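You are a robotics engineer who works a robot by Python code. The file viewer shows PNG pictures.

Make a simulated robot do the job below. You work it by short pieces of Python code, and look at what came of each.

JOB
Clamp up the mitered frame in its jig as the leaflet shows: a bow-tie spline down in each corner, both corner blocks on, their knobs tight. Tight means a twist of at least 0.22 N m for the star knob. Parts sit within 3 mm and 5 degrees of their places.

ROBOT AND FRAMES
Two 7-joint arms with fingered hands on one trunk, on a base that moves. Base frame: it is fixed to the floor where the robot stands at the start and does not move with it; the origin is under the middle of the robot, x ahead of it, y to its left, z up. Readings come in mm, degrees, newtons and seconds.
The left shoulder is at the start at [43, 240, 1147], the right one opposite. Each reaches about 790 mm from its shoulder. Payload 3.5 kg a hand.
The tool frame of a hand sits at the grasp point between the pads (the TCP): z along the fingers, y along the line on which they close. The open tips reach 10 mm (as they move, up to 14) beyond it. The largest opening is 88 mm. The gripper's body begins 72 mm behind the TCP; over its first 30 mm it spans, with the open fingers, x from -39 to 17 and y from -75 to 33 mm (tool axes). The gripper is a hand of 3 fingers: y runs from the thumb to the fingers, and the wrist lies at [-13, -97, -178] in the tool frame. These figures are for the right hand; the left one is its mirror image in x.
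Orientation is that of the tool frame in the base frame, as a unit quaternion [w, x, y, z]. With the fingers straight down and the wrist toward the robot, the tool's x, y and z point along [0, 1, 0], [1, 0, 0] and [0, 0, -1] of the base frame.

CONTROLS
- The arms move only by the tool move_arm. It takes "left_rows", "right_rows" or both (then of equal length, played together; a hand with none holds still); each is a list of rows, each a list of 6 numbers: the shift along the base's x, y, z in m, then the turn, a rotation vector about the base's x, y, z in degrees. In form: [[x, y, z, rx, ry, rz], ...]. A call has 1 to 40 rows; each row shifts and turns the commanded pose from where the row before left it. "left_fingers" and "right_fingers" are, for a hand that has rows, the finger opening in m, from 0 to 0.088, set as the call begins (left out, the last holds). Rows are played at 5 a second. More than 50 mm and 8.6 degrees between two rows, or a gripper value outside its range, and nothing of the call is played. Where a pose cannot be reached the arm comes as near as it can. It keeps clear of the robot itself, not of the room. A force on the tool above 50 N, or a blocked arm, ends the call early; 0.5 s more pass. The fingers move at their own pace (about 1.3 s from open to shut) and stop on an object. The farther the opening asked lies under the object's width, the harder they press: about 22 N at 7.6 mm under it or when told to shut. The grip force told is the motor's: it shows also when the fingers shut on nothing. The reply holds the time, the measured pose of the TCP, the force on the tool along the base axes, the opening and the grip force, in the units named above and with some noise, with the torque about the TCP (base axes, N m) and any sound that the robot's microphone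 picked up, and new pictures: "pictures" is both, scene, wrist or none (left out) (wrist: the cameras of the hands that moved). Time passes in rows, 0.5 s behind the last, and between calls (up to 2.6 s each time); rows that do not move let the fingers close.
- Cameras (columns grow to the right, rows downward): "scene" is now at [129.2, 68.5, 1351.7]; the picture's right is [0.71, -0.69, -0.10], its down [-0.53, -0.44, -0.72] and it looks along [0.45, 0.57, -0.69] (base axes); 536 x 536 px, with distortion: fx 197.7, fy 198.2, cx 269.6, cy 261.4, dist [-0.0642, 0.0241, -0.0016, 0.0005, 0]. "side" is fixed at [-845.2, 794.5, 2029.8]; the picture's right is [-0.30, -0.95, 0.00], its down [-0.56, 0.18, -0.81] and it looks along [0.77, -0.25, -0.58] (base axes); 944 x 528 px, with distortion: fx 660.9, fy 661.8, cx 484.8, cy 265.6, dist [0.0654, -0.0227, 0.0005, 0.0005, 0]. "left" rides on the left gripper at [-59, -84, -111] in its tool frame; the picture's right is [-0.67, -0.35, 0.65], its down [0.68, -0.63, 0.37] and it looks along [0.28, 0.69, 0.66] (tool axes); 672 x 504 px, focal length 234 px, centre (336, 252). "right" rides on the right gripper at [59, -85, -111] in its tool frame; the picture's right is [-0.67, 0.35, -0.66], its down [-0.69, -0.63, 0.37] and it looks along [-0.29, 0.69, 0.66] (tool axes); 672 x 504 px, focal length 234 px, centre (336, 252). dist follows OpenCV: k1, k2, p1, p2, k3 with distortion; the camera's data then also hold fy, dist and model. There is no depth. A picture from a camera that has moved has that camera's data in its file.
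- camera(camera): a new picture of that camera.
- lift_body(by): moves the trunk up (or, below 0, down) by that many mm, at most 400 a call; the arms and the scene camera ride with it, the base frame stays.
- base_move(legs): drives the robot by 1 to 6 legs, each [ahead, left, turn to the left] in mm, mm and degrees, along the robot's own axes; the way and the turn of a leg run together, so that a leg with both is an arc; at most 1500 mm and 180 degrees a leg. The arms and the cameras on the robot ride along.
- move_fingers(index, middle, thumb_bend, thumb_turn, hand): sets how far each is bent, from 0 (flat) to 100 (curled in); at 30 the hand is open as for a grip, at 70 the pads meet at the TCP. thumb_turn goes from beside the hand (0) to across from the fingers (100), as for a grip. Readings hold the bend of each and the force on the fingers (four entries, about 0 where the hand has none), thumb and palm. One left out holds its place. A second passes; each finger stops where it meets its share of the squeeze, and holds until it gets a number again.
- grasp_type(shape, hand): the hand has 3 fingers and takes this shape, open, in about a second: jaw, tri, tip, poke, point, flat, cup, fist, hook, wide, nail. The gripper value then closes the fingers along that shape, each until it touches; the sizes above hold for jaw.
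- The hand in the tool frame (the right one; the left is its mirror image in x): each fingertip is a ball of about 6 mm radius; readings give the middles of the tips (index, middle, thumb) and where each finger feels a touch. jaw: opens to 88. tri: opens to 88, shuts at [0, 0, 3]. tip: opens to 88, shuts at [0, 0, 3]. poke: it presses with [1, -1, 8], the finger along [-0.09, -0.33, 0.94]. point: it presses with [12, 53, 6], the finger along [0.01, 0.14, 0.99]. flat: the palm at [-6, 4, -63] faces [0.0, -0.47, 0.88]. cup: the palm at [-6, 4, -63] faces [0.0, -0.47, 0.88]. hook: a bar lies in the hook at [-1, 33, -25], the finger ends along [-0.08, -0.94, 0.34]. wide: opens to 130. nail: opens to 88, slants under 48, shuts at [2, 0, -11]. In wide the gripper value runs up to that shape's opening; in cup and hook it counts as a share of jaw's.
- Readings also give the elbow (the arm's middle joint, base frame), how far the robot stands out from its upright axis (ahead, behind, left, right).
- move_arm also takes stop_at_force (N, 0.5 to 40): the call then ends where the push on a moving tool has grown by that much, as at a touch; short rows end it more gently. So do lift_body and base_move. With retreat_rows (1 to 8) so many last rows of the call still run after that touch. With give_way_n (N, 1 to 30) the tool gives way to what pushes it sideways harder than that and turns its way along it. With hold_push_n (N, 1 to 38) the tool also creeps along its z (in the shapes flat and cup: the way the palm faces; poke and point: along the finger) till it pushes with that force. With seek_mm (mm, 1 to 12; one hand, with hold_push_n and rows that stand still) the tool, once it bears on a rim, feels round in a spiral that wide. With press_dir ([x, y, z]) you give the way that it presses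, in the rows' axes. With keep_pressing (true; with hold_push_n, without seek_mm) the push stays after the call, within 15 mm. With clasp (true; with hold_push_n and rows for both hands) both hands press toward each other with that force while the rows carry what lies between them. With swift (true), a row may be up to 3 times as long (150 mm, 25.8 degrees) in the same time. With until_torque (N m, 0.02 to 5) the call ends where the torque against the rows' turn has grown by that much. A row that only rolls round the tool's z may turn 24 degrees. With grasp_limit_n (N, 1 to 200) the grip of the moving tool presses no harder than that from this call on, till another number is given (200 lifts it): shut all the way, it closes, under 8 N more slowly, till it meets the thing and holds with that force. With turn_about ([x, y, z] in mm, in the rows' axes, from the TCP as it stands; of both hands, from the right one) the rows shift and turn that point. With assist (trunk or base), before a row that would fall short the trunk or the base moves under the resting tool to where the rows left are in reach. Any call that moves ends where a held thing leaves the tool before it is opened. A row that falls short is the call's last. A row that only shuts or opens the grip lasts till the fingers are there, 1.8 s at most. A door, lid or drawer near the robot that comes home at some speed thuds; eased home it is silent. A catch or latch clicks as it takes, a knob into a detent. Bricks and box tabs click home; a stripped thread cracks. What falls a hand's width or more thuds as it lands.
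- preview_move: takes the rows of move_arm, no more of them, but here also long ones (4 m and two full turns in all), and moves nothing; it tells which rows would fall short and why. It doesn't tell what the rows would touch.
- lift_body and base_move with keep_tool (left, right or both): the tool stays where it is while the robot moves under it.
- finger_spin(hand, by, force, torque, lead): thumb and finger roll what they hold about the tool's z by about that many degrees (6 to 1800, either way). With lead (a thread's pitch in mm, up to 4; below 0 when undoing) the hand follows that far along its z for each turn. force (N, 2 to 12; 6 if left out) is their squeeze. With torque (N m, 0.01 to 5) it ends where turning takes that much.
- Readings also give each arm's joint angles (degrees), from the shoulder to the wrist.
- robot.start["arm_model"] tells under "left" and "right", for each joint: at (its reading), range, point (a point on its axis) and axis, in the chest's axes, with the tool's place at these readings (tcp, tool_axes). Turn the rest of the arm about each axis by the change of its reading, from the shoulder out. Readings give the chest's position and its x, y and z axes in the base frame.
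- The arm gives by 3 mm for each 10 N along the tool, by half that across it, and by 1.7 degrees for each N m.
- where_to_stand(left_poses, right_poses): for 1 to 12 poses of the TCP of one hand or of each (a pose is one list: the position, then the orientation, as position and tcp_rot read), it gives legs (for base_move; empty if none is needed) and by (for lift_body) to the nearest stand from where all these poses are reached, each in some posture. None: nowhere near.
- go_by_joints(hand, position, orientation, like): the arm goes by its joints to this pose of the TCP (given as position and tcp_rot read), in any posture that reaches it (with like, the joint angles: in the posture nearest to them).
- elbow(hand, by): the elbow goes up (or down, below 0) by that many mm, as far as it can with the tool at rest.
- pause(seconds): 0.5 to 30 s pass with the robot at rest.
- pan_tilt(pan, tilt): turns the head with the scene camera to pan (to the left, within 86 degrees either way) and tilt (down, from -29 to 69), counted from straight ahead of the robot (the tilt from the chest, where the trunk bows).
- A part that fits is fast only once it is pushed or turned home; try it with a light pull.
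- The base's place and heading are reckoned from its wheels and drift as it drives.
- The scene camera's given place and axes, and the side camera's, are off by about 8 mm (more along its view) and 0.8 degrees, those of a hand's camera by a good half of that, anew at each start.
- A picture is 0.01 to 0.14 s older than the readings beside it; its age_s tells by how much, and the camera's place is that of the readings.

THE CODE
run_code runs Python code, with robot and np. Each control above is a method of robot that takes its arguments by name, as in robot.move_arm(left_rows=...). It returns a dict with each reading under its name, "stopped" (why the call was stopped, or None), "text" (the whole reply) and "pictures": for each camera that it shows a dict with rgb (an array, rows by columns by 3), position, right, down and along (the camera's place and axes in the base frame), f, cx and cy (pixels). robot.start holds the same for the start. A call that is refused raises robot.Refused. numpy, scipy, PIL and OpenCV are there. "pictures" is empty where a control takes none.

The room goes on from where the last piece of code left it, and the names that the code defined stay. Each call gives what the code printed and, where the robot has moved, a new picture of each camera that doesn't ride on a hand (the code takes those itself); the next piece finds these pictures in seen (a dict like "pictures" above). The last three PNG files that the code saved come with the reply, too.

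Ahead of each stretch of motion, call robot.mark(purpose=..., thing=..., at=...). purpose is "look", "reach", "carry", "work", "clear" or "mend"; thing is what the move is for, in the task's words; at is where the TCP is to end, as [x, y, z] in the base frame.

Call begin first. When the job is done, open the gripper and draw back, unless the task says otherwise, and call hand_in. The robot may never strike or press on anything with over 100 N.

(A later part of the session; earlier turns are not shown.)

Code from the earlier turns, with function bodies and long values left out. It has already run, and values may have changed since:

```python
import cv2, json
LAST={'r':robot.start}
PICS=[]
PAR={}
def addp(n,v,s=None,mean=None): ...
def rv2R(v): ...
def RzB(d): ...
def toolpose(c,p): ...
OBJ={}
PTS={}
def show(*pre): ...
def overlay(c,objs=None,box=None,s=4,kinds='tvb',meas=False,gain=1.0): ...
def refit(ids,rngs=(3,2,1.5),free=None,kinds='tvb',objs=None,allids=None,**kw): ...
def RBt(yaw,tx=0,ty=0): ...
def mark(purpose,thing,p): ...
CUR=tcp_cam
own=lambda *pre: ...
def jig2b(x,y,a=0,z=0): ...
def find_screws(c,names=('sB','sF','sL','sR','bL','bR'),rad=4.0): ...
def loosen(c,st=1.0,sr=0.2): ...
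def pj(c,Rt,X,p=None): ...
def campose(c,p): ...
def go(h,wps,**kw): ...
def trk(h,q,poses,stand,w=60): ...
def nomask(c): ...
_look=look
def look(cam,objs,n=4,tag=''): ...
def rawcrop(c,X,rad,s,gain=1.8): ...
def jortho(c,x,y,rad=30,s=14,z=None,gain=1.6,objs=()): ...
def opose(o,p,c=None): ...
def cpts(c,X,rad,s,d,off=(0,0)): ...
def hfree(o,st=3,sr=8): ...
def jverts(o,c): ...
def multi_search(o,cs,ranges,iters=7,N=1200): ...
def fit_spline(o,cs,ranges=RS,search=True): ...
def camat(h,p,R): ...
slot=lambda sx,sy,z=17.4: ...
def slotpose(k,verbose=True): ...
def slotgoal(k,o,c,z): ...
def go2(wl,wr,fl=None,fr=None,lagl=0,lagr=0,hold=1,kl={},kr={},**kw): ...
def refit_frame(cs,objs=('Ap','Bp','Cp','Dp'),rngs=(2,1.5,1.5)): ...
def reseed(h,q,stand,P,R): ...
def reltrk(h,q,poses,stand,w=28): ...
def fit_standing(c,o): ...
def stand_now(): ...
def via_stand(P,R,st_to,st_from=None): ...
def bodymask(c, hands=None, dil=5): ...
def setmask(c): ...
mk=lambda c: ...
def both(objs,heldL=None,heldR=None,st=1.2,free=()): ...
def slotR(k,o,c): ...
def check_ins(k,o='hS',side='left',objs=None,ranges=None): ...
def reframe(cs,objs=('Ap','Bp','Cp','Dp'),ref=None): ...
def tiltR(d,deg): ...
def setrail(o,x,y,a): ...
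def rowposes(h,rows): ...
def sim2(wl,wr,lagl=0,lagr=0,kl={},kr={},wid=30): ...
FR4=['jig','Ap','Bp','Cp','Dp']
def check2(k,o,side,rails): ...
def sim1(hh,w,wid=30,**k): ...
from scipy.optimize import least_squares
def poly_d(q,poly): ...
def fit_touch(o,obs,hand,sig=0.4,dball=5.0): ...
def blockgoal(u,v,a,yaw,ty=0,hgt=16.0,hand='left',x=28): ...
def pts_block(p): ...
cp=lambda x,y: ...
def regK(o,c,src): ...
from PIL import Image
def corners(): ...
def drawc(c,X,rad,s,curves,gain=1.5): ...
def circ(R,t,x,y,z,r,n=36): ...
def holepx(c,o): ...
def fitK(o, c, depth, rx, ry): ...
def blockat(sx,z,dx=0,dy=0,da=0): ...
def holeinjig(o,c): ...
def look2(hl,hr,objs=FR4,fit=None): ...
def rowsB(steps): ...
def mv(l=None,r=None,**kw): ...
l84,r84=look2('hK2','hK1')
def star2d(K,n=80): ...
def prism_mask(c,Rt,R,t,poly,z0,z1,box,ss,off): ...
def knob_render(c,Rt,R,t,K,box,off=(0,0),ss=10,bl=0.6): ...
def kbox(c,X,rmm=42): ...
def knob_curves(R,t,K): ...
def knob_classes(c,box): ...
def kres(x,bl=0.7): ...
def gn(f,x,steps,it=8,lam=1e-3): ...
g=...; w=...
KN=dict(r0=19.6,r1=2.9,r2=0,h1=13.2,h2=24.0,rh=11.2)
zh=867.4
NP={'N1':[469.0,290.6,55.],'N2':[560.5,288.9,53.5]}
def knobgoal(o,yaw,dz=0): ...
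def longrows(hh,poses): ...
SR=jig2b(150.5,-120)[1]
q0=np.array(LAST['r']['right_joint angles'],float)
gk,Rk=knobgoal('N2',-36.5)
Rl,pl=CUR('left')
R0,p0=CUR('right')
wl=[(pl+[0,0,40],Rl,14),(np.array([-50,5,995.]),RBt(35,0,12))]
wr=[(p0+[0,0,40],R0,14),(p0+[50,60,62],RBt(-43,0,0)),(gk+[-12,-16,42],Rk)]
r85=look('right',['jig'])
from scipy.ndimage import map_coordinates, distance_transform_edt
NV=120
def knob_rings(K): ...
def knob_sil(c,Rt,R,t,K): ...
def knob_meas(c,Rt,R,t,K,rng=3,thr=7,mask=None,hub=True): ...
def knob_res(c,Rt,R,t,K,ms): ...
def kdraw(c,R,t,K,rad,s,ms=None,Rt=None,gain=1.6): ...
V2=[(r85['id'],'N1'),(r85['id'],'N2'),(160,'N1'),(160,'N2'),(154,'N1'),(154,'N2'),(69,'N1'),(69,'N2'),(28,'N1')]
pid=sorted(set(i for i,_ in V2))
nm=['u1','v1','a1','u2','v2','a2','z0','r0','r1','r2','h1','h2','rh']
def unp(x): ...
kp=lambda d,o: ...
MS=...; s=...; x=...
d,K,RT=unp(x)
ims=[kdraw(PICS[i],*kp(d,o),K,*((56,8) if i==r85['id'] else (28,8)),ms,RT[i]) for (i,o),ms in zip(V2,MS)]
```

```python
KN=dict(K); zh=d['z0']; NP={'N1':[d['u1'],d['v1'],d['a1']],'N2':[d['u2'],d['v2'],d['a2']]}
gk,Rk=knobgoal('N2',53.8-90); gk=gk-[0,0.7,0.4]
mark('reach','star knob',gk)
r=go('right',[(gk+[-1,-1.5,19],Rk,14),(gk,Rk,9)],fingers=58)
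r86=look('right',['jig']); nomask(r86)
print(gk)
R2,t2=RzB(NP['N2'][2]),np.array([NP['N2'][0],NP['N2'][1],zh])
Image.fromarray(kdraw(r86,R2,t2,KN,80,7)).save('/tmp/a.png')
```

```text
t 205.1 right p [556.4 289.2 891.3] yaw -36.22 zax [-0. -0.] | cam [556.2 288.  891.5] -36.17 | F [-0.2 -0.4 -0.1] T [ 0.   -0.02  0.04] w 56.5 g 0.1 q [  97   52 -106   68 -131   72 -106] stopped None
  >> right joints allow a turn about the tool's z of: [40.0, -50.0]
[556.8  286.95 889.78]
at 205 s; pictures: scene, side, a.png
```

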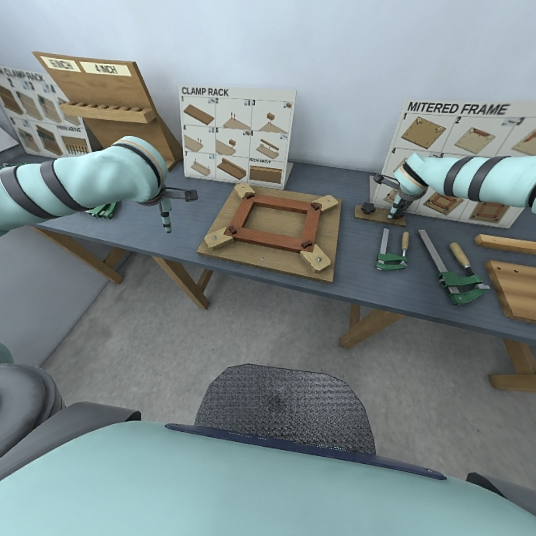

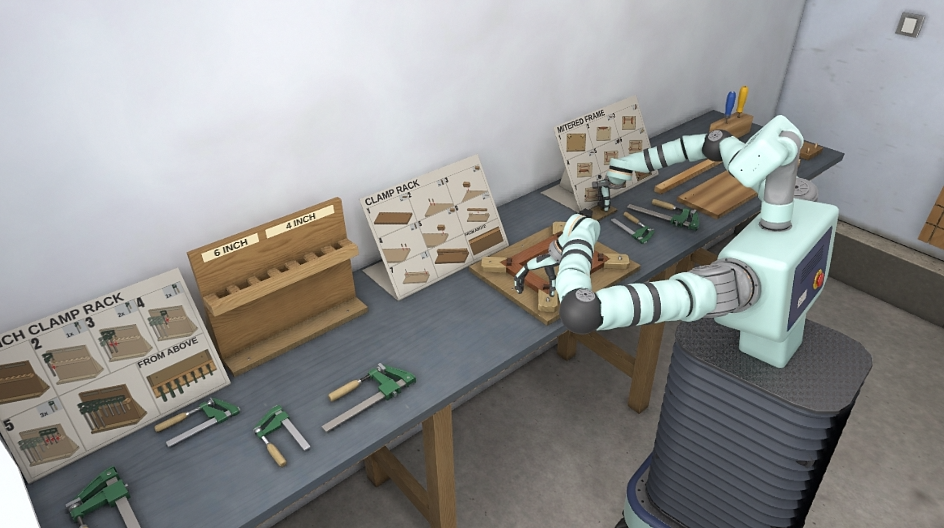

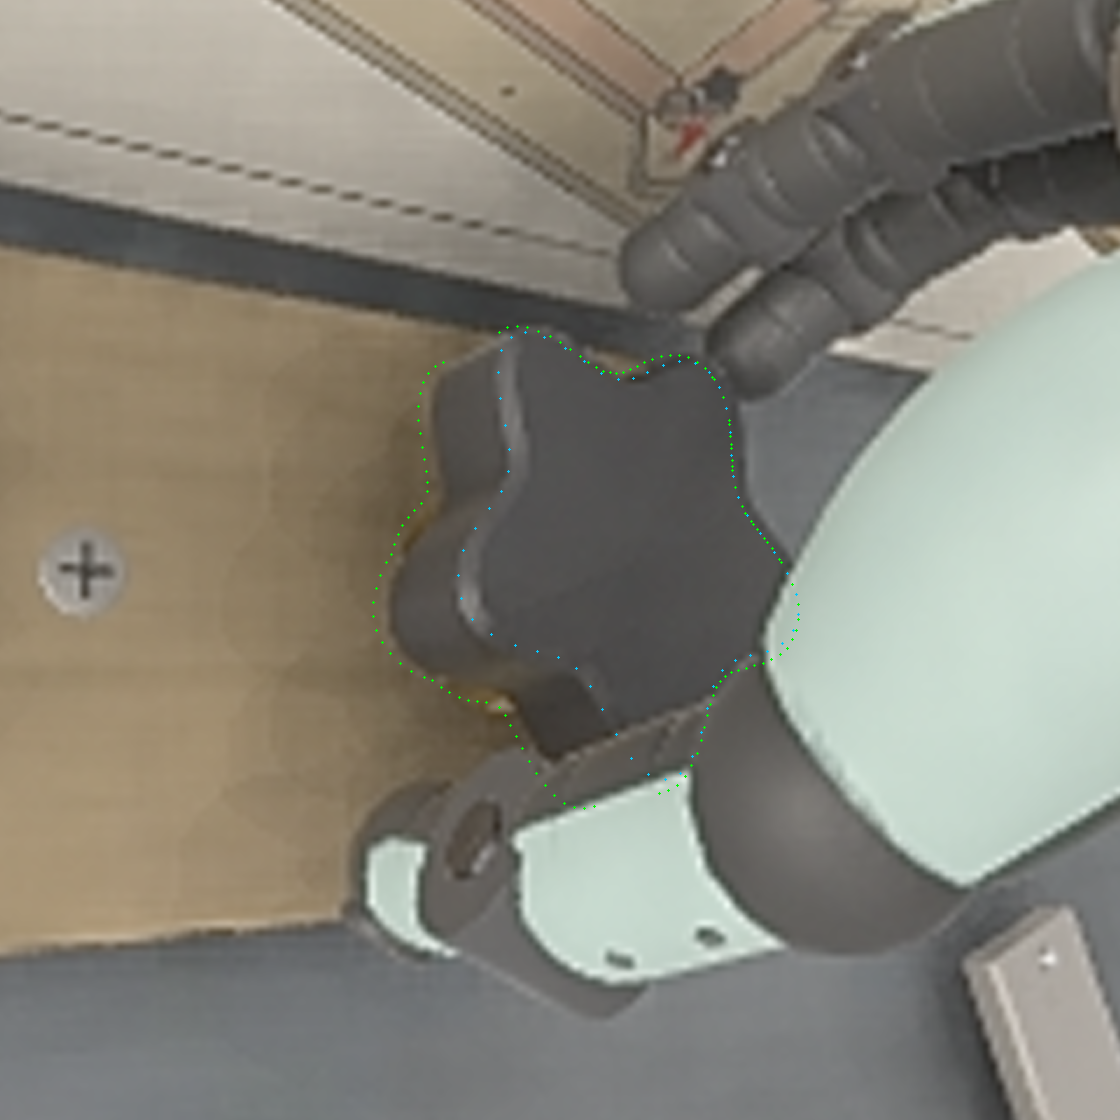

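```python
def handmask(c,wid=None):
    # thumb, palm and fingers from the tips' readings
    m=np.zeros(c['rgb'].shape[:2],np.uint8); Rt,tt=toolpose(c,PAR); cp=campose(c,PAR); tips=np.array(c['r'][c['cam']+'_fingertips'],float)
    W=pj(c,cp,tips@Rt.T+tt)
    for w,e in zip(W[:2],([410,222],[405,250])): cv2.line(m,tuple(w.astype(int).tolist()),tuple(e),1,21)
    w=W[2]; cv2.fillPoly(m,[np.array([[w[0]-13,w[1]-8],[w[0]+2,w[1]-18],[w[0]+22,w[1]-22],[345,322],[350,305],[365,280],[400,250],[672,200],[672,504],[w[0],504],[w[0]-14,w[1]+10]],np.int32)],1)
    return m>0
def kfit(c,R,t,sig=(3,3,3,5,0.01),rngs=(4,3,2,1.5),mask=None,hub=True,K=None,verbose=True,thr=7):
    K=K or KN; Rt=campose(c,PAR); x=np.zeros(6); sg=np.array(list(sig)+[sig[-1]])
    P=lambda x:(rv2R(np.radians([x[4],x[5],0]))@RzB(x[3])@R,t+x[:3]+R@[0,0,19]-rv2R(np.radians([x[4],x[5],0]))@R@[0,0,19])
    for rg in rngs:
        ms=knob_meas(c,Rt,*P(x),K,rng=rg,mask=mask,hub=hub,thr=thr)
        s=least_squares(lambda x:np.r_[knob_res(c,Rt,*P(x),K,ms)/0.4,x/sg],x,loss='soft_l1',x_scale=np.minimum(sg,1)); x=s.x
    sd=np.sqrt(np.diag(np.linalg.inv(s.jac.T@s.jac)))
    if verbose: print('kfit n',len(ms),'rms %.2f'%(0.4*np.sqrt(np.mean(s.fun[:-6]**2))),'x',x.round(2),'sd',sd.round(2))
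    return P(x)+(ms,)
def kintool(c,R,t):
    Rt,tt=toolpose(c,PAR); Rl=Rt.T@R; ctr=Rt.T@(R@[0,0,(KN['h1']+KN['h2'])/2]+t-tt)
    a=np.degrees(np.arctan2(Rl[1,0],Rl[0,0])); print('  star centre in tool',ctr.round(2),'lobe off +y %.1f'%((a-90+36)%72-36),'axis',np.degrees(Rl[:2,2]).round(1)); return Rl,Rt.T@(t-tt)
mk=handmask(r86)
Rf,tf,ms=kfit(r86,R2,t2,sig=(2,2,1,1,0.01),mask=mk); kintool(r86,Rf,tf)
R1,t1=RzB(NP['N1'][2]),np.array([NP['N1'][0],NP['N1'][1],zh]); Rg,tg,ms1=kfit(r86,R1,t1,sig=(2,2,1,1,0.01),mask=mk)
im=kdraw(r86,Rf,tf,KN,80,7,ms)
Image.fromarray(im).save('/tmp/a.png'); print(LAST['r']['right_fingertips'])
```

```text
kfit n 61 rms 0.30 x [ 0.97 -0.36  0.83  0.05 -0.   -0.  ] sd [0.28 0.15 0.34 0.33 0.01 0.01]
  star centre in tool [-2.73  0.37  3.46] lobe off +y -0.1 axis [ 0.  -0.1]
kfit n 109 rms 0.30 x [ 1.06 -0.35  0.92 -0.08 -0.   -0.  ] sd [0.03 0.04 0.11 0.1  0.01 0.01]
[[4.8, 34.4, 3.1], [-9.0, 35.4, 3.4], [0.2, -34.7, 2.7]]
at 205 s; pictures: a.png
```

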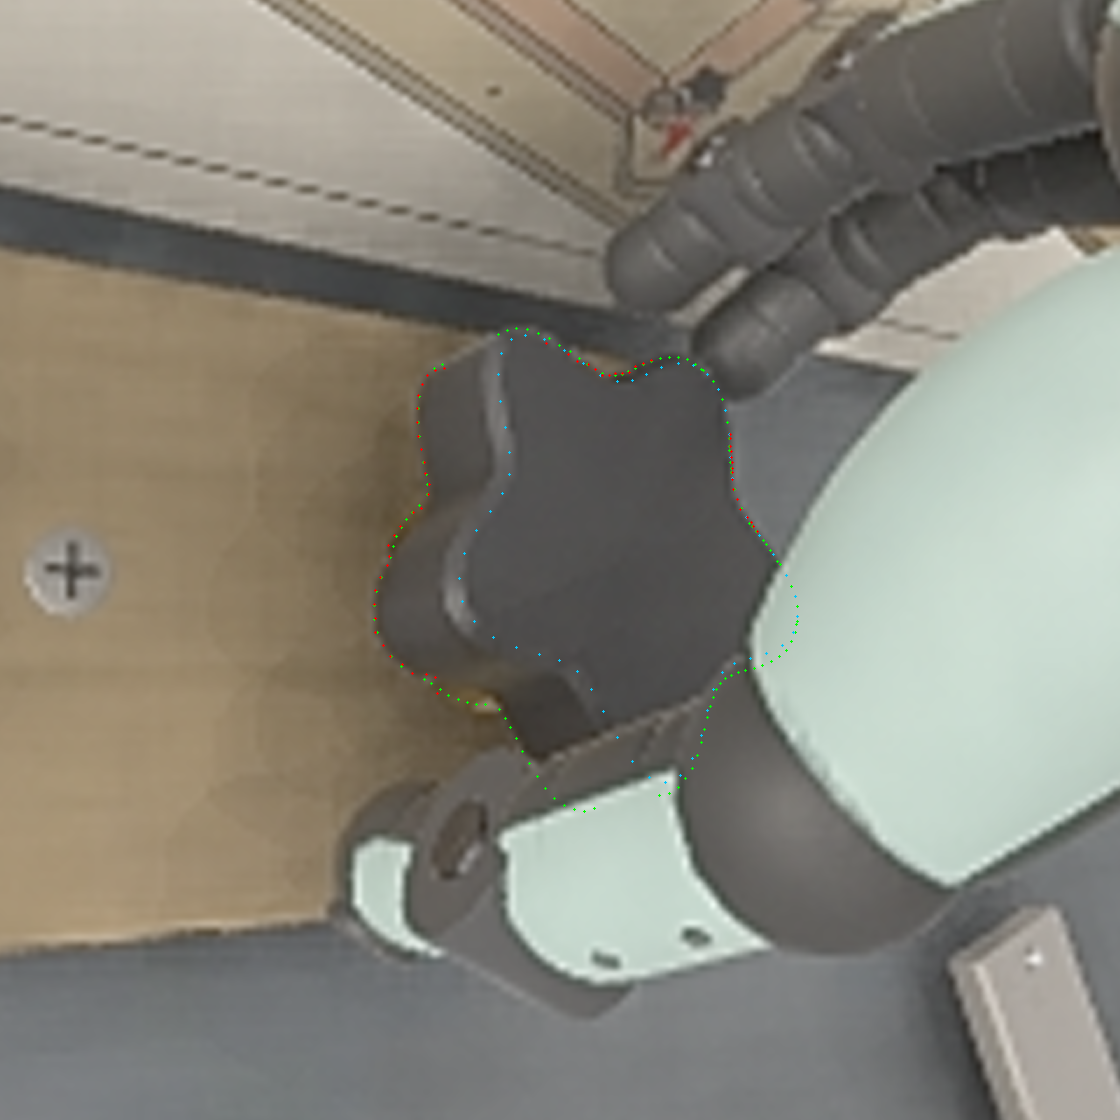

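```python
Rt_,_=toolpose(r86,PAR); dd=Rt_@np.array([-1.5,0.3,0.3])
mark('reach','star knob',CUR('right')[1]+dd)
q=mv(None,[tuple(dd),(0,0,0),(0,0,0),(0,0,0),(0,0,0)],right_fingers=0.0)
print(q['right_fingertips'],q['right_touch'],q['right_finger forces'])
r87=look('right',['jig']); nomask(r87); mk=handmask(r87)
Rg,tg,ms1=kfit(r87,R1,t1,sig=(2,2,1,1,0.01),mask=mk)
Rf,tf,ms=kfit(r87,R2,t2+(tg-t1),sig=(1,1,0.4,5,2),mask=mk); HK=kintool(r87,Rf,tf)
Image.fromarray(kdraw(r87,Rf,tf,KN,80,7,ms)).save('/tmp/a.png')
```

```text
right p [556.2 286.9 891. ] yaw -36.1 F [ 0.2 -0.   0.2] T [ 0.01 -0.01  0.  ] w 31.8 g 22.1
t 206.5 stopped None []
[[5.0, 20.3, 2.6], [-9.9, 22.6, 3.9], [-0.5, -21.7, 2.4]] [[2.9, 18.2, 3.0], [-6.7, 18.8, 2.6], [0.0, -17.7, 2.3]] [7.4, 5.0, 0.0, 0.0, 12.7, 0.0]
Traceback (most recent call last):
  File "code170", line 5, in <module>
    r87=look('right',['jig']); nomask(r87); mk=handmask(r87)
  File "code48", line 4, in look
    c=_look(cam,objs,n,tag); campose(c,PAR); return c
  File "code169", line 3, in handmask
    m=np.zeros(c['rgb'].shape[:2],np.uint8); Rt,tt=toolpose(c,PAR); cp=campose(c,PAR); tips=np.array(c['r'][c['cam']+'_fingertips'],float)
                                                   ~~~~~~~~^^^^^^^
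KeyError: '_R'
at 206 s; pictures: scene, side
```

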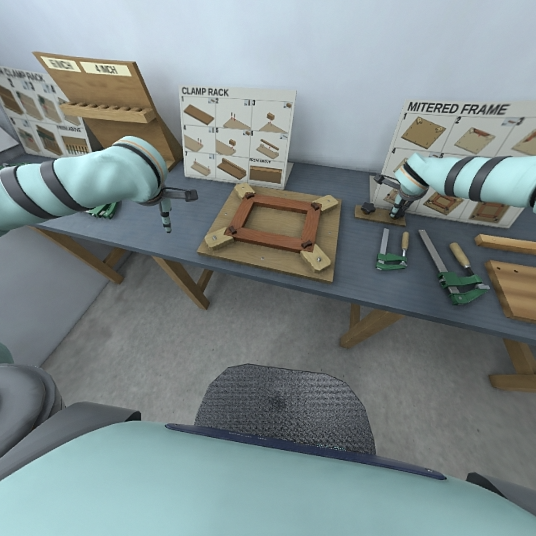

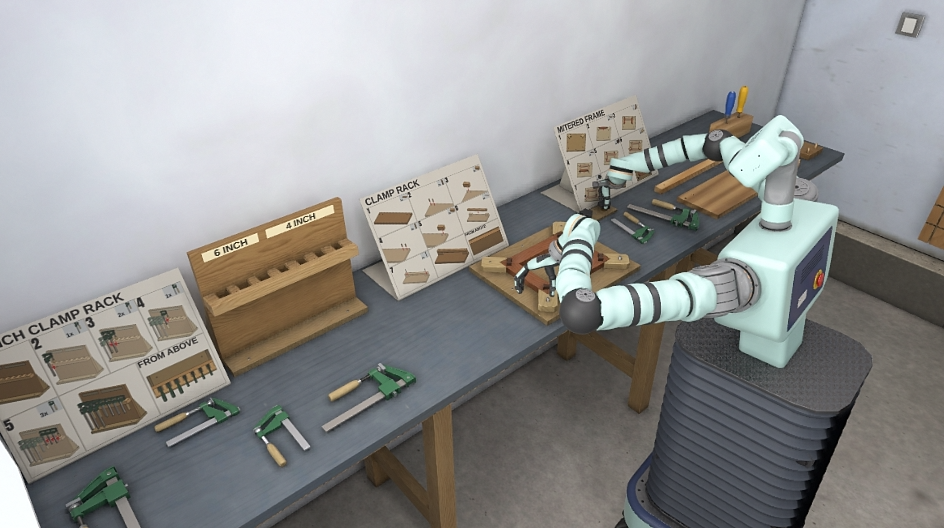

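```python
import traceback
c=PICS[-1]; print(c['id'],c['cam'],[k for k in c.keys()])
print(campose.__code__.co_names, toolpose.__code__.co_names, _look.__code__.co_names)
try:
    campose(c,PAR); print('ok', '_R' in c)
except Exception: traceback.print_exc()
print('r87' in globals() and r87['id'])
```

```text
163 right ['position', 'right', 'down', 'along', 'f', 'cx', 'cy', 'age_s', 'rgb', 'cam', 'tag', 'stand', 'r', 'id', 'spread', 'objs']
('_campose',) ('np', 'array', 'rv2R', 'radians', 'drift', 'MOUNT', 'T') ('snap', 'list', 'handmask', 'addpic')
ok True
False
at 206 s; pictures: none, as the robot has not moved
```

```python
kmask=handmask
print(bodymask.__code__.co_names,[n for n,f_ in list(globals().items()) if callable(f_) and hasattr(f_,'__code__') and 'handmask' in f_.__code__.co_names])
def handmask(c,*a,**k): return np.zeros(c['rgb'].shape[:2],bool)
r87=look('right',['jig']); nomask(r87); mk=kmask(r87)
Rg,tg,ms1=kfit(r87,R1,t1,sig=(2,2,1,1,0.01),mask=mk)
Rf,tf,ms=kfit(r87,R2,t2+(tg-t1),sig=(1,1,0.4,5,2),mask=mk); HK=kintool(r87,Rf,tf)
Image.fromarray(kdraw(r87,Rf,tf,KN,80,7,ms)).save('/tmp/a.png')
```

```text
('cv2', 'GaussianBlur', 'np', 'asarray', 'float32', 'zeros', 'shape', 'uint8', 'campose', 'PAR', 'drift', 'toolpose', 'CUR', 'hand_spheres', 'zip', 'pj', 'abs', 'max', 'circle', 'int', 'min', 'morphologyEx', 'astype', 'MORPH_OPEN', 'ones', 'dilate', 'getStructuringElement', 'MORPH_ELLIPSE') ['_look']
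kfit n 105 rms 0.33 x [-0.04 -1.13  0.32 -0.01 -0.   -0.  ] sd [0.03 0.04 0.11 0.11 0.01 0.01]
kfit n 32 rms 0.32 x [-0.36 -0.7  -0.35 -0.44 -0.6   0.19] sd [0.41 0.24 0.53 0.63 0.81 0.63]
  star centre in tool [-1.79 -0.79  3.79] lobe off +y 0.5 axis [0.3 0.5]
at 206 s; pictures: a.png
```

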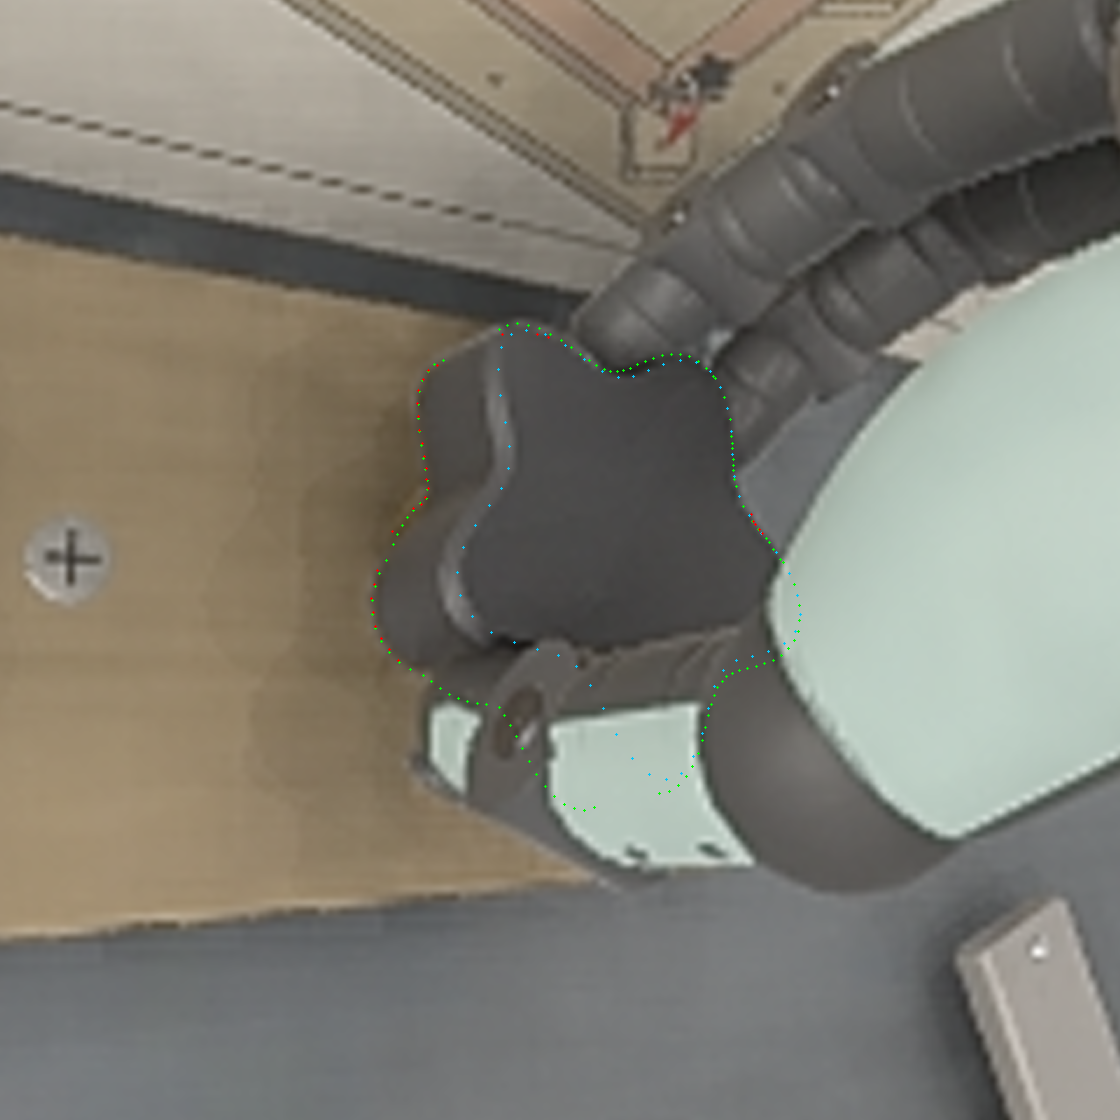

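```python
mark('carry','star knob',CUR('right')[1]+[0,0,24])
q=mv(None,[(0,0,2),(0,0,3),(0,0,4),(0,0,5),(0,0,5),(0,0,5)],stop_at_force=6)
print(q['right_fingertips'],q['right_touch'],q['right_finger forces'])
r88=look('right',['jig']); nomask(r88); mk=kmask(r88)
def kheld(c,HK):
    Rt,tt=toolpose(c,PAR); return Rt@HK[0],Rt@HK[1]+tt
Rf,tf,ms=kfit(r88,*kheld(r88,HK),sig=(1,1,0.4,5,2),mask=mk); _=kintool(r88,Rf,tf)
Image.fromarray(kdraw(r88,Rf,tf,KN,80,7,ms)).save('/tmp/a.png')
```

```text
right p [558.3 286.2 915.5] yaw -36.2 F [ 0.1  0.1 -0.8] T [-0.03  0.03  0.01] w 28.1 g 21.6
t 208.2 stopped None []
[[5.0, 20.3, 2.7], [-9.9, 22.6, 3.9], [0.5, -21.3, 2.4]] [[2.7, 19.3, 3.2], [-8.1, 19.3, 3.4], [0.9, -18.4, 1.5]] [12.9, 8.6, 0.0, 0.1, 20.9, 0.0]
kfit n 32 rms 0.17 x [ 0.36  0.39  0.21 -2.38 -0.96 -0.71] sd [0.34 0.23 0.42 0.57 0.81 0.69]
  star centre in tool [-1.85 -0.26  3.58] lobe off +y 2.9 axis [1.4 0.8]
at 208 s; pictures: scene, side, a.png
```

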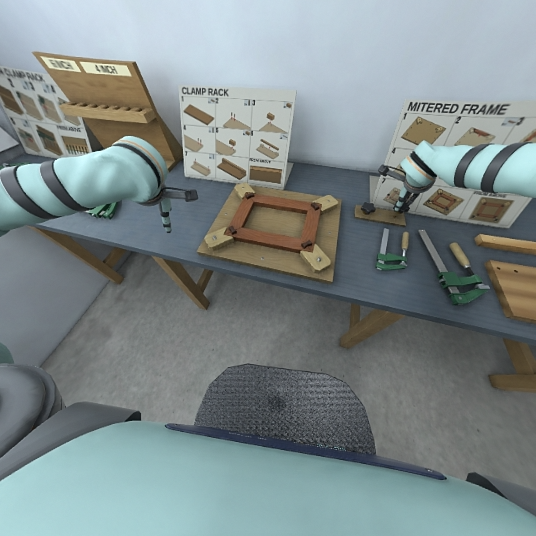

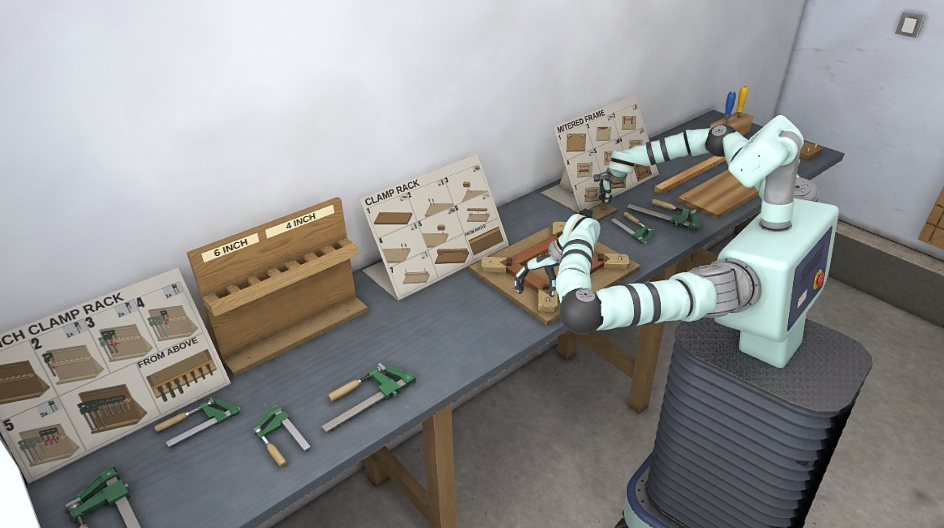

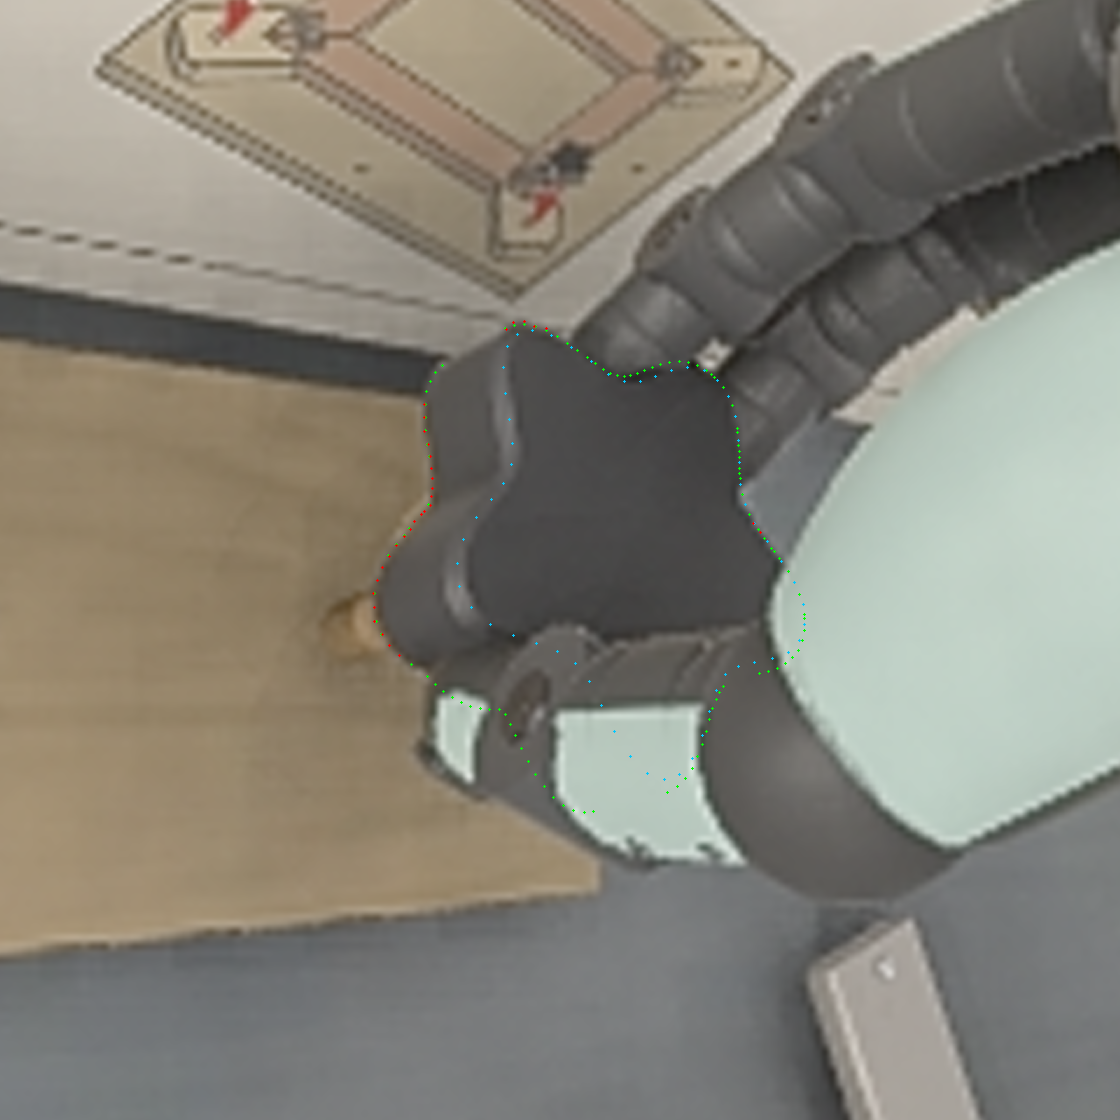

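```python
HK=(np.diag([1,-1,-1.])@RzB(-(90+2.5)),None)
Rl=HK[0]; HK=(Rl,np.array([-1.8,-0.4,3.6])-Rl@[0,0,(KN['h1']+KN['h2'])/2]); _=kintool(r88,*kheld(r88,HK)); print(HK[1])
def knobtcp(S,zb,yaw):
    R=RBt(yaw,0,0); return np.array([S[0],S[1],zj+zb])-R@HK[1],R
g,Rg=knobtcp(SR,37,30); R0,p0=CUR('right')
w=[(p0+[-12,-18,24],RBt(-34,0,0)),((p0+g)/2*[1,1,0]+[0,0,955],RBt(-10,0,0)),(g+[6,7,10],RBt(27,0,0)),(g,Rg,7)]
sim1('right',w,40); print(g)
mark('carry','star knob',g)
r=go('right',w)
```

```text
star centre in tool [-1.8 -0.4  3.6] lobe off +y 2.5 axis [-0. -0.]
[-1.8  -0.4  22.49]
Traceback (most recent call last):
  File "code174", line 5, in <module>
    g,Rg=knobtcp(SR,37,30); R0,p0=CUR('right')
         ~~~~~~~^^^^^^^^^^
  File "code174", line 4, in knobtcp
    R=RBt(yaw,0,0); return np.array([S[0],S[1],zj+zb])-R@HK[1],R
                                               ^^
NameError: name 'zj' is not defined
at 208 s; pictures: none, as the robot has not moved
```

```python
zJ=float(SR[2]); print(zJ)
def knobtcp(S,zb,yaw):
    R=RBt(yaw,0,0); return np.array([S[0],S[1],zJ+zb])-R@HK[1],R
g,Rg=knobtcp(SR,37,30); R0,p0=CUR('right')
w=[(p0+[-12,-18,24],RBt(-34,0,0)),((p0+g)/2*[1,1,0]+[0,0,955],RBt(-10,0,0)),(g+[6,7,10],RBt(27,0,0)),(g,Rg,7)]
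sim1('right',w,40); print(g)
mark('carry','star knob',g)
r=go('right',w)
```

```text
876.8926771107639
rows 13 {'leafM': 48}
[335.67  37.91 936.38]
t 211.1 right p [335.7  41.  936.7] yaw 30.04 zax [-0.  0.] | cam [335.7  40.6 937.2] 30.08 | F [-0.4  0.3 -0.7] T [ 0.03  0.03 -0.03] w 27.4 g 22.3 q [ 111   55 -104  126 -146   64 -106] stopped None
  >> right_touch: [[4.5, 17.9, 2.6], [-8.2, 18.6, 3.0], [0.0, -18.4, 1.9]]
  >> right joints allow a turn about the tool's z of: [330.0, -40.0]
at 211 s; pictures: scene, side
```

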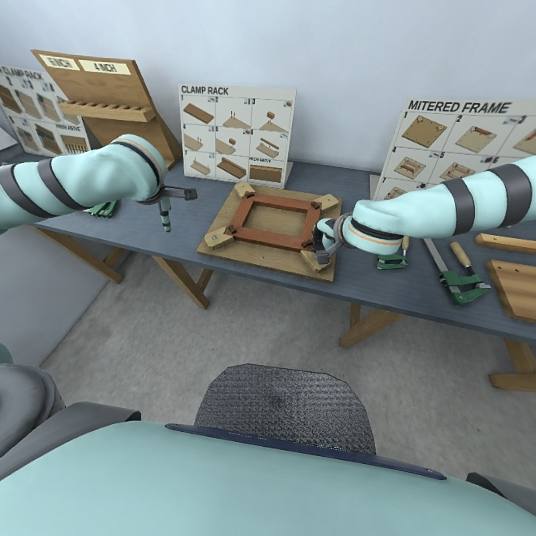

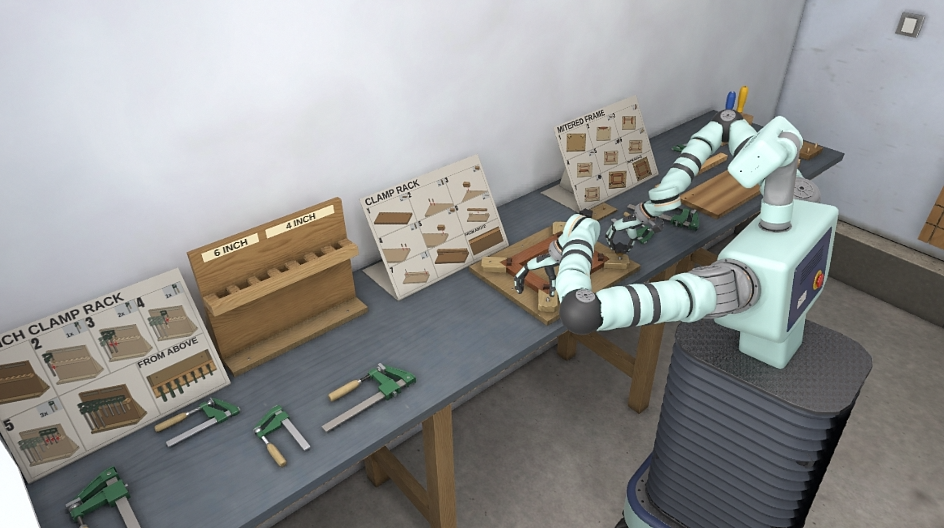

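```python
def addblock(o,sx):
    OBJ[o]=dict(OBJ['K1']); R,t=blockat(sx,0)
    addp(o+'_u',t[0],1);addp(o+'_v',t[1],1);addp(o+'_a',np.degrees(np.arctan2(R[1,0],R[0,0])),2)
print({k:v for k,v in OBJ['K1'].items()},{k:v for k,v in OBJ['Ap'].items()})
def lookR(objs=FR4):
    c=look('right',objs); setmask(c); c['mask']=c['mask']|kmask(c); loosen(c,1.5,0.2); c['fit']=objs; i=c['id']
    Rt,tt=toolpose(c,PAR); w=pj(c,campose(c,PAR),tt); m=c['mask'].astype(np.uint8); cv2.circle(m,(int(w[0]),int(w[1])),42,1,-1); c['mask']=m>0
    refit([i],(4,3,2),free=own('p%d_'%i),extra=False); PTS[i]={'jig':find_screws(c)}; refit([i],(2,1.5),free=own('p%d_'%i),extra=False); show('p%d_'%i); return c
r89=lookR()
Rf,tf,ms=kfit(r89,*kheld(r89,HK),sig=(1,1,0.3,5,1.5),mask=kmask(r89),hub=False); _=kintool(r89,Rf,tf)
def injig(X): Rj,tj=opose('jig',PAR); return (Rj.T@(np.array(X)-tj)).round(2)
print('hub bottom',injig(tf),injig(kheld(r89,HK)[1]))
Image.fromarray(kdraw(r89,Rf,tf,KN,80,7,ms)).save('/tmp/a.png')
Image.fromarray(overlay(r89,FR4,box=(0,0,672,504),s=2,gain=1.3)).save('/tmp/b.png')
```

```text
{'shape': <function sh_block at 0x7f242a7f9940>, 'z': <function <lambda> at 0x7f24283000e0>, 'pts': <function pts_block at 0x7f24283623e0>} {'shape': <function sh_long at 0x7f242a7f9760>, 'z': 'zj', 'pts': <function pts_of.<locals>.f at 0x7f242836e200>}
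rms {166: (747, 0.21)}
rms {166: (740, 0.21)}
p166_tx 0.11(0.26)  p166_ty 0.05(0.15)  p166_tz -1.08(0.25)  p166_rx 0.04(0.04)  p166_ry 0.25(0.05)  p166_rz -0.02(0.03)
kfit n 30 rms 0.48 x [ 0.29  0.27 -0.11  0.25 -0.29 -1.44] sd [0.16 0.3  0.31 0.85 0.79 1.44]
  star centre in tool [-2.18 -0.32  3.71] lobe off +y 2.3 axis [1.1 1. ]
hub bottom [ 150.82 -116.83   36.7 ] [ 150.05 -117.     36.81]
at 211 s; pictures: a.png, b.png
```

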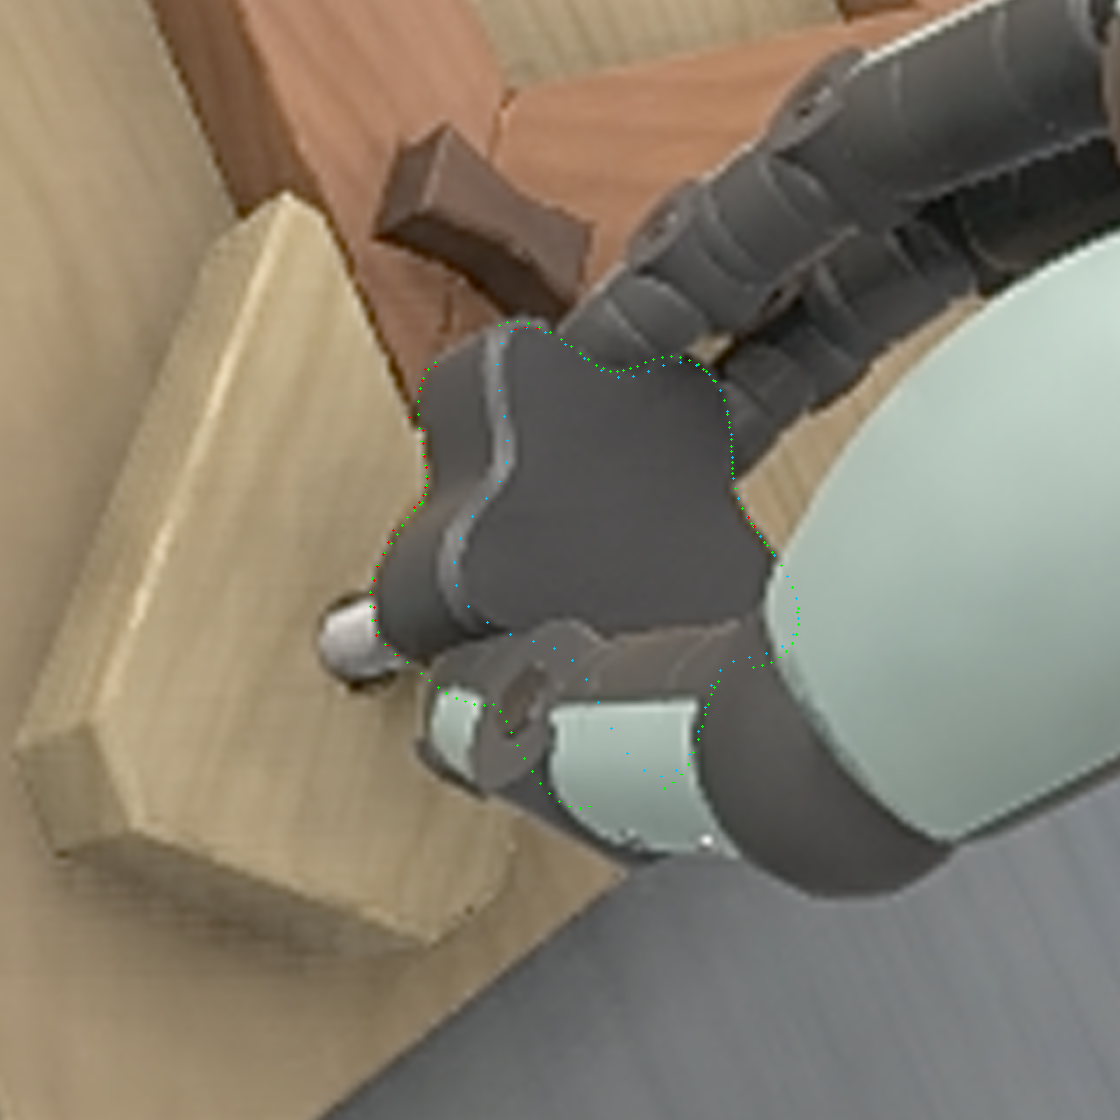

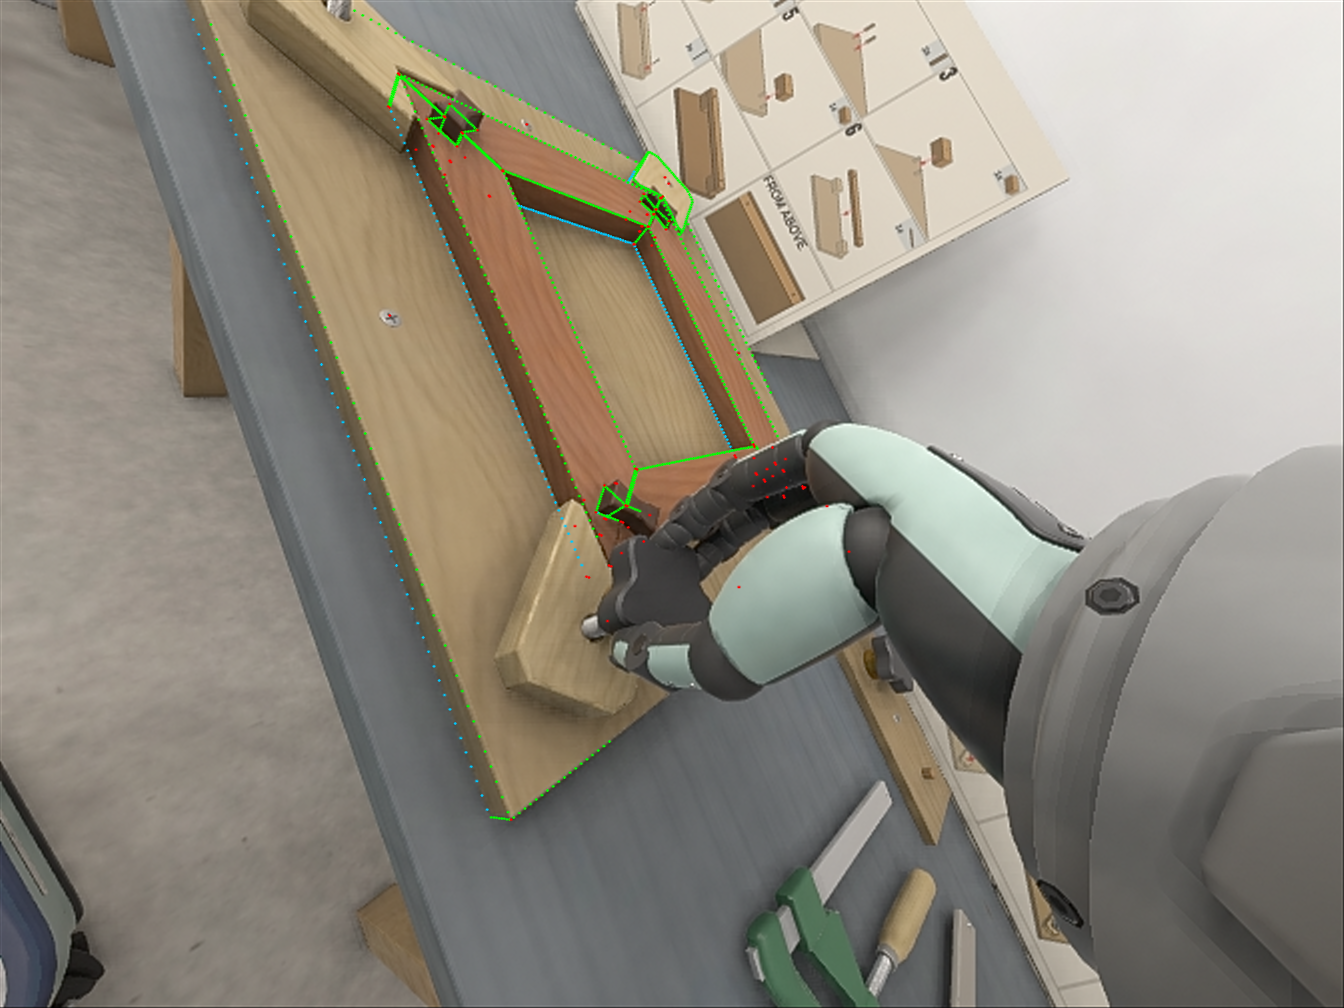

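```python
Rj,tj=opose('jig',PAR)
ims=[]
for c in (r89,r84):
    cv=[(circ(Rj,tj,150.5,-120.0,z,rr),col) for z,rr,col in ((19.3,4,(0,255,0)),(30.7,3,(255,0,0)))]
    ims.append(drawc(c,jig2b(150.4,-120,0,22)[1],18,24,cv))
Image.fromarray(np.hstack(ims)).save('/tmp/a.png')
```

```text
at 211 s; pictures: a.png
```

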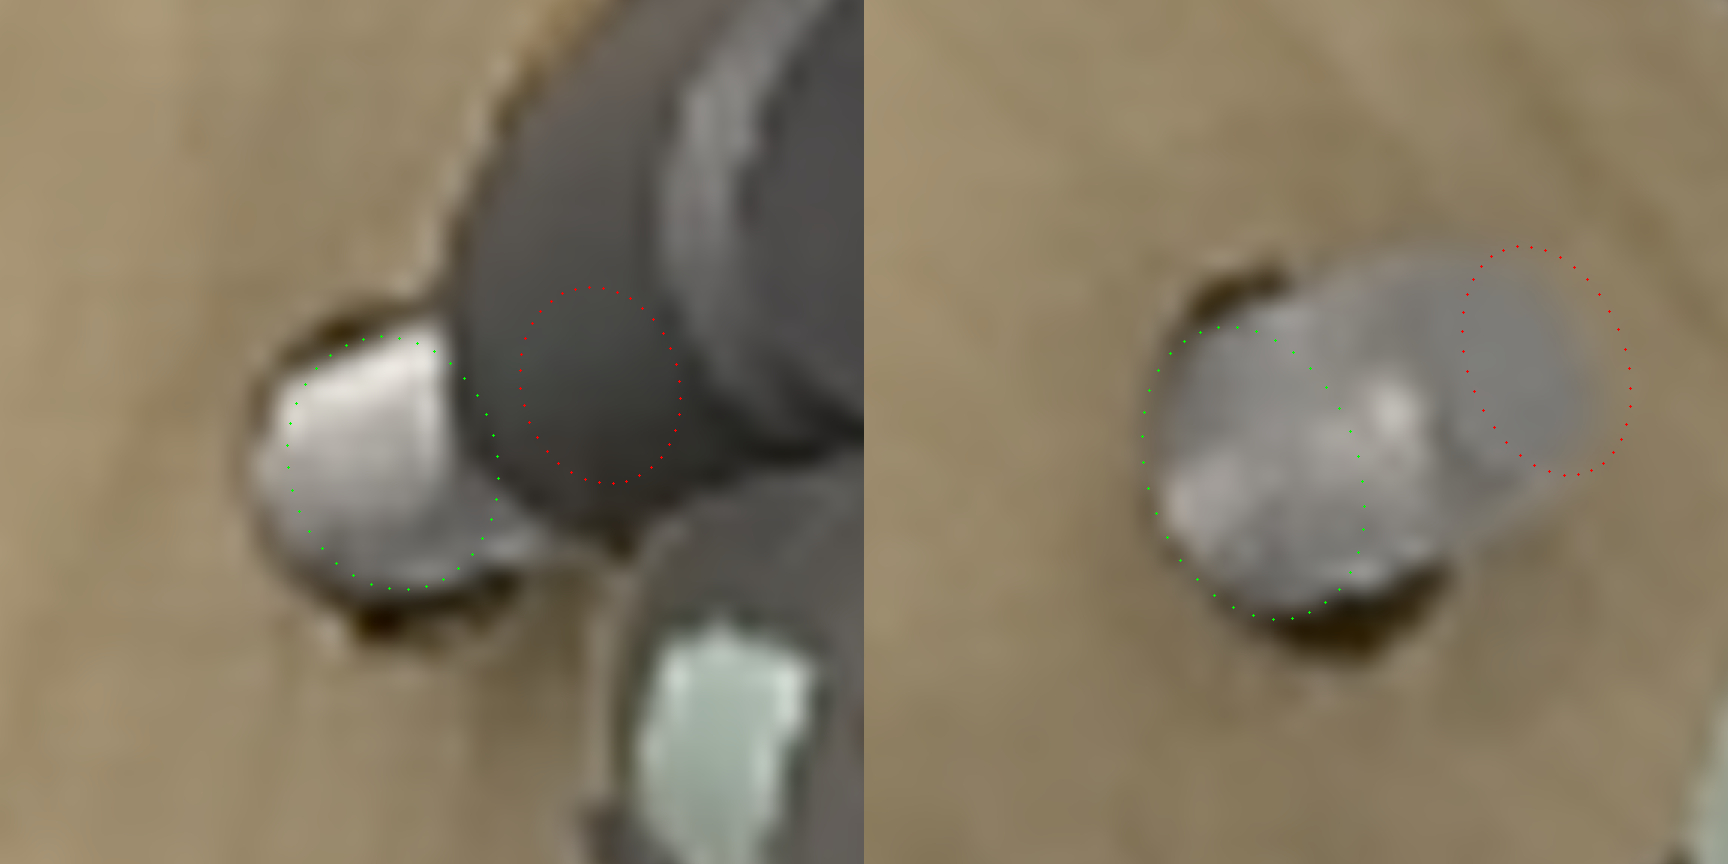

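```python
mark('carry','star knob',CUR('right')[1]+[0.1,-3.1,-10])
q=mv(None,[(0.1,-2.2,-1.5),(0,-0.9,-1.8),(0,0,-1.5)]+[(0,0,-1.0)]*9,stop_at_force=3)
r90=lookR()
Rf,tf,ms=kfit(r90,*kheld(r90,HK),sig=(1,1,0.3,5,1.0),mask=kmask(r90),hub=False); _=kintool(r90,Rf,tf)
print('hub bottom',injig(tf),injig(kheld(r90,HK)[1]))
Image.fromarray(kdraw(r90,Rf,tf,KN,80,7,ms)).save('/tmp/a.png')
```

```text
right p [336.2  36.7 926.7] yaw 30.0 F [ 1.8 -0.3 -1.4] T [-0.05 -0.02  0.  ] w 26.7 g 22.5
t 213.7 stopped stopped in row 11 (right hand): the force on the tool changed by as much as was asked; the commanded pose now lies on the row's line, as far along as the tool got []
rms {167: (732, 0.22)}
rms {167: (726, 0.21)}
p167_tx 0.06(0.25)  p167_ty 0.81(0.14)  p167_tz -1.59(0.25)  p167_rx 0.06(0.04)  p167_ry 0.27(0.05)  p167_rz 0.10(0.03)
kfit n 29 rms 0.30 x [ 0.51  0.31 -0.14  1.24 -0.34 -0.42] sd [0.13 0.3  0.32 0.64 0.62 0.86]
  star centre in tool [-2.4  -0.39  3.74] lobe off +y 1.3 axis [0.2 0.5]
hub bottom [ 150.92 -119.95   25.68] [ 150.28 -120.15   25.82]
at 214 s; pictures: scene, side, a.png
```

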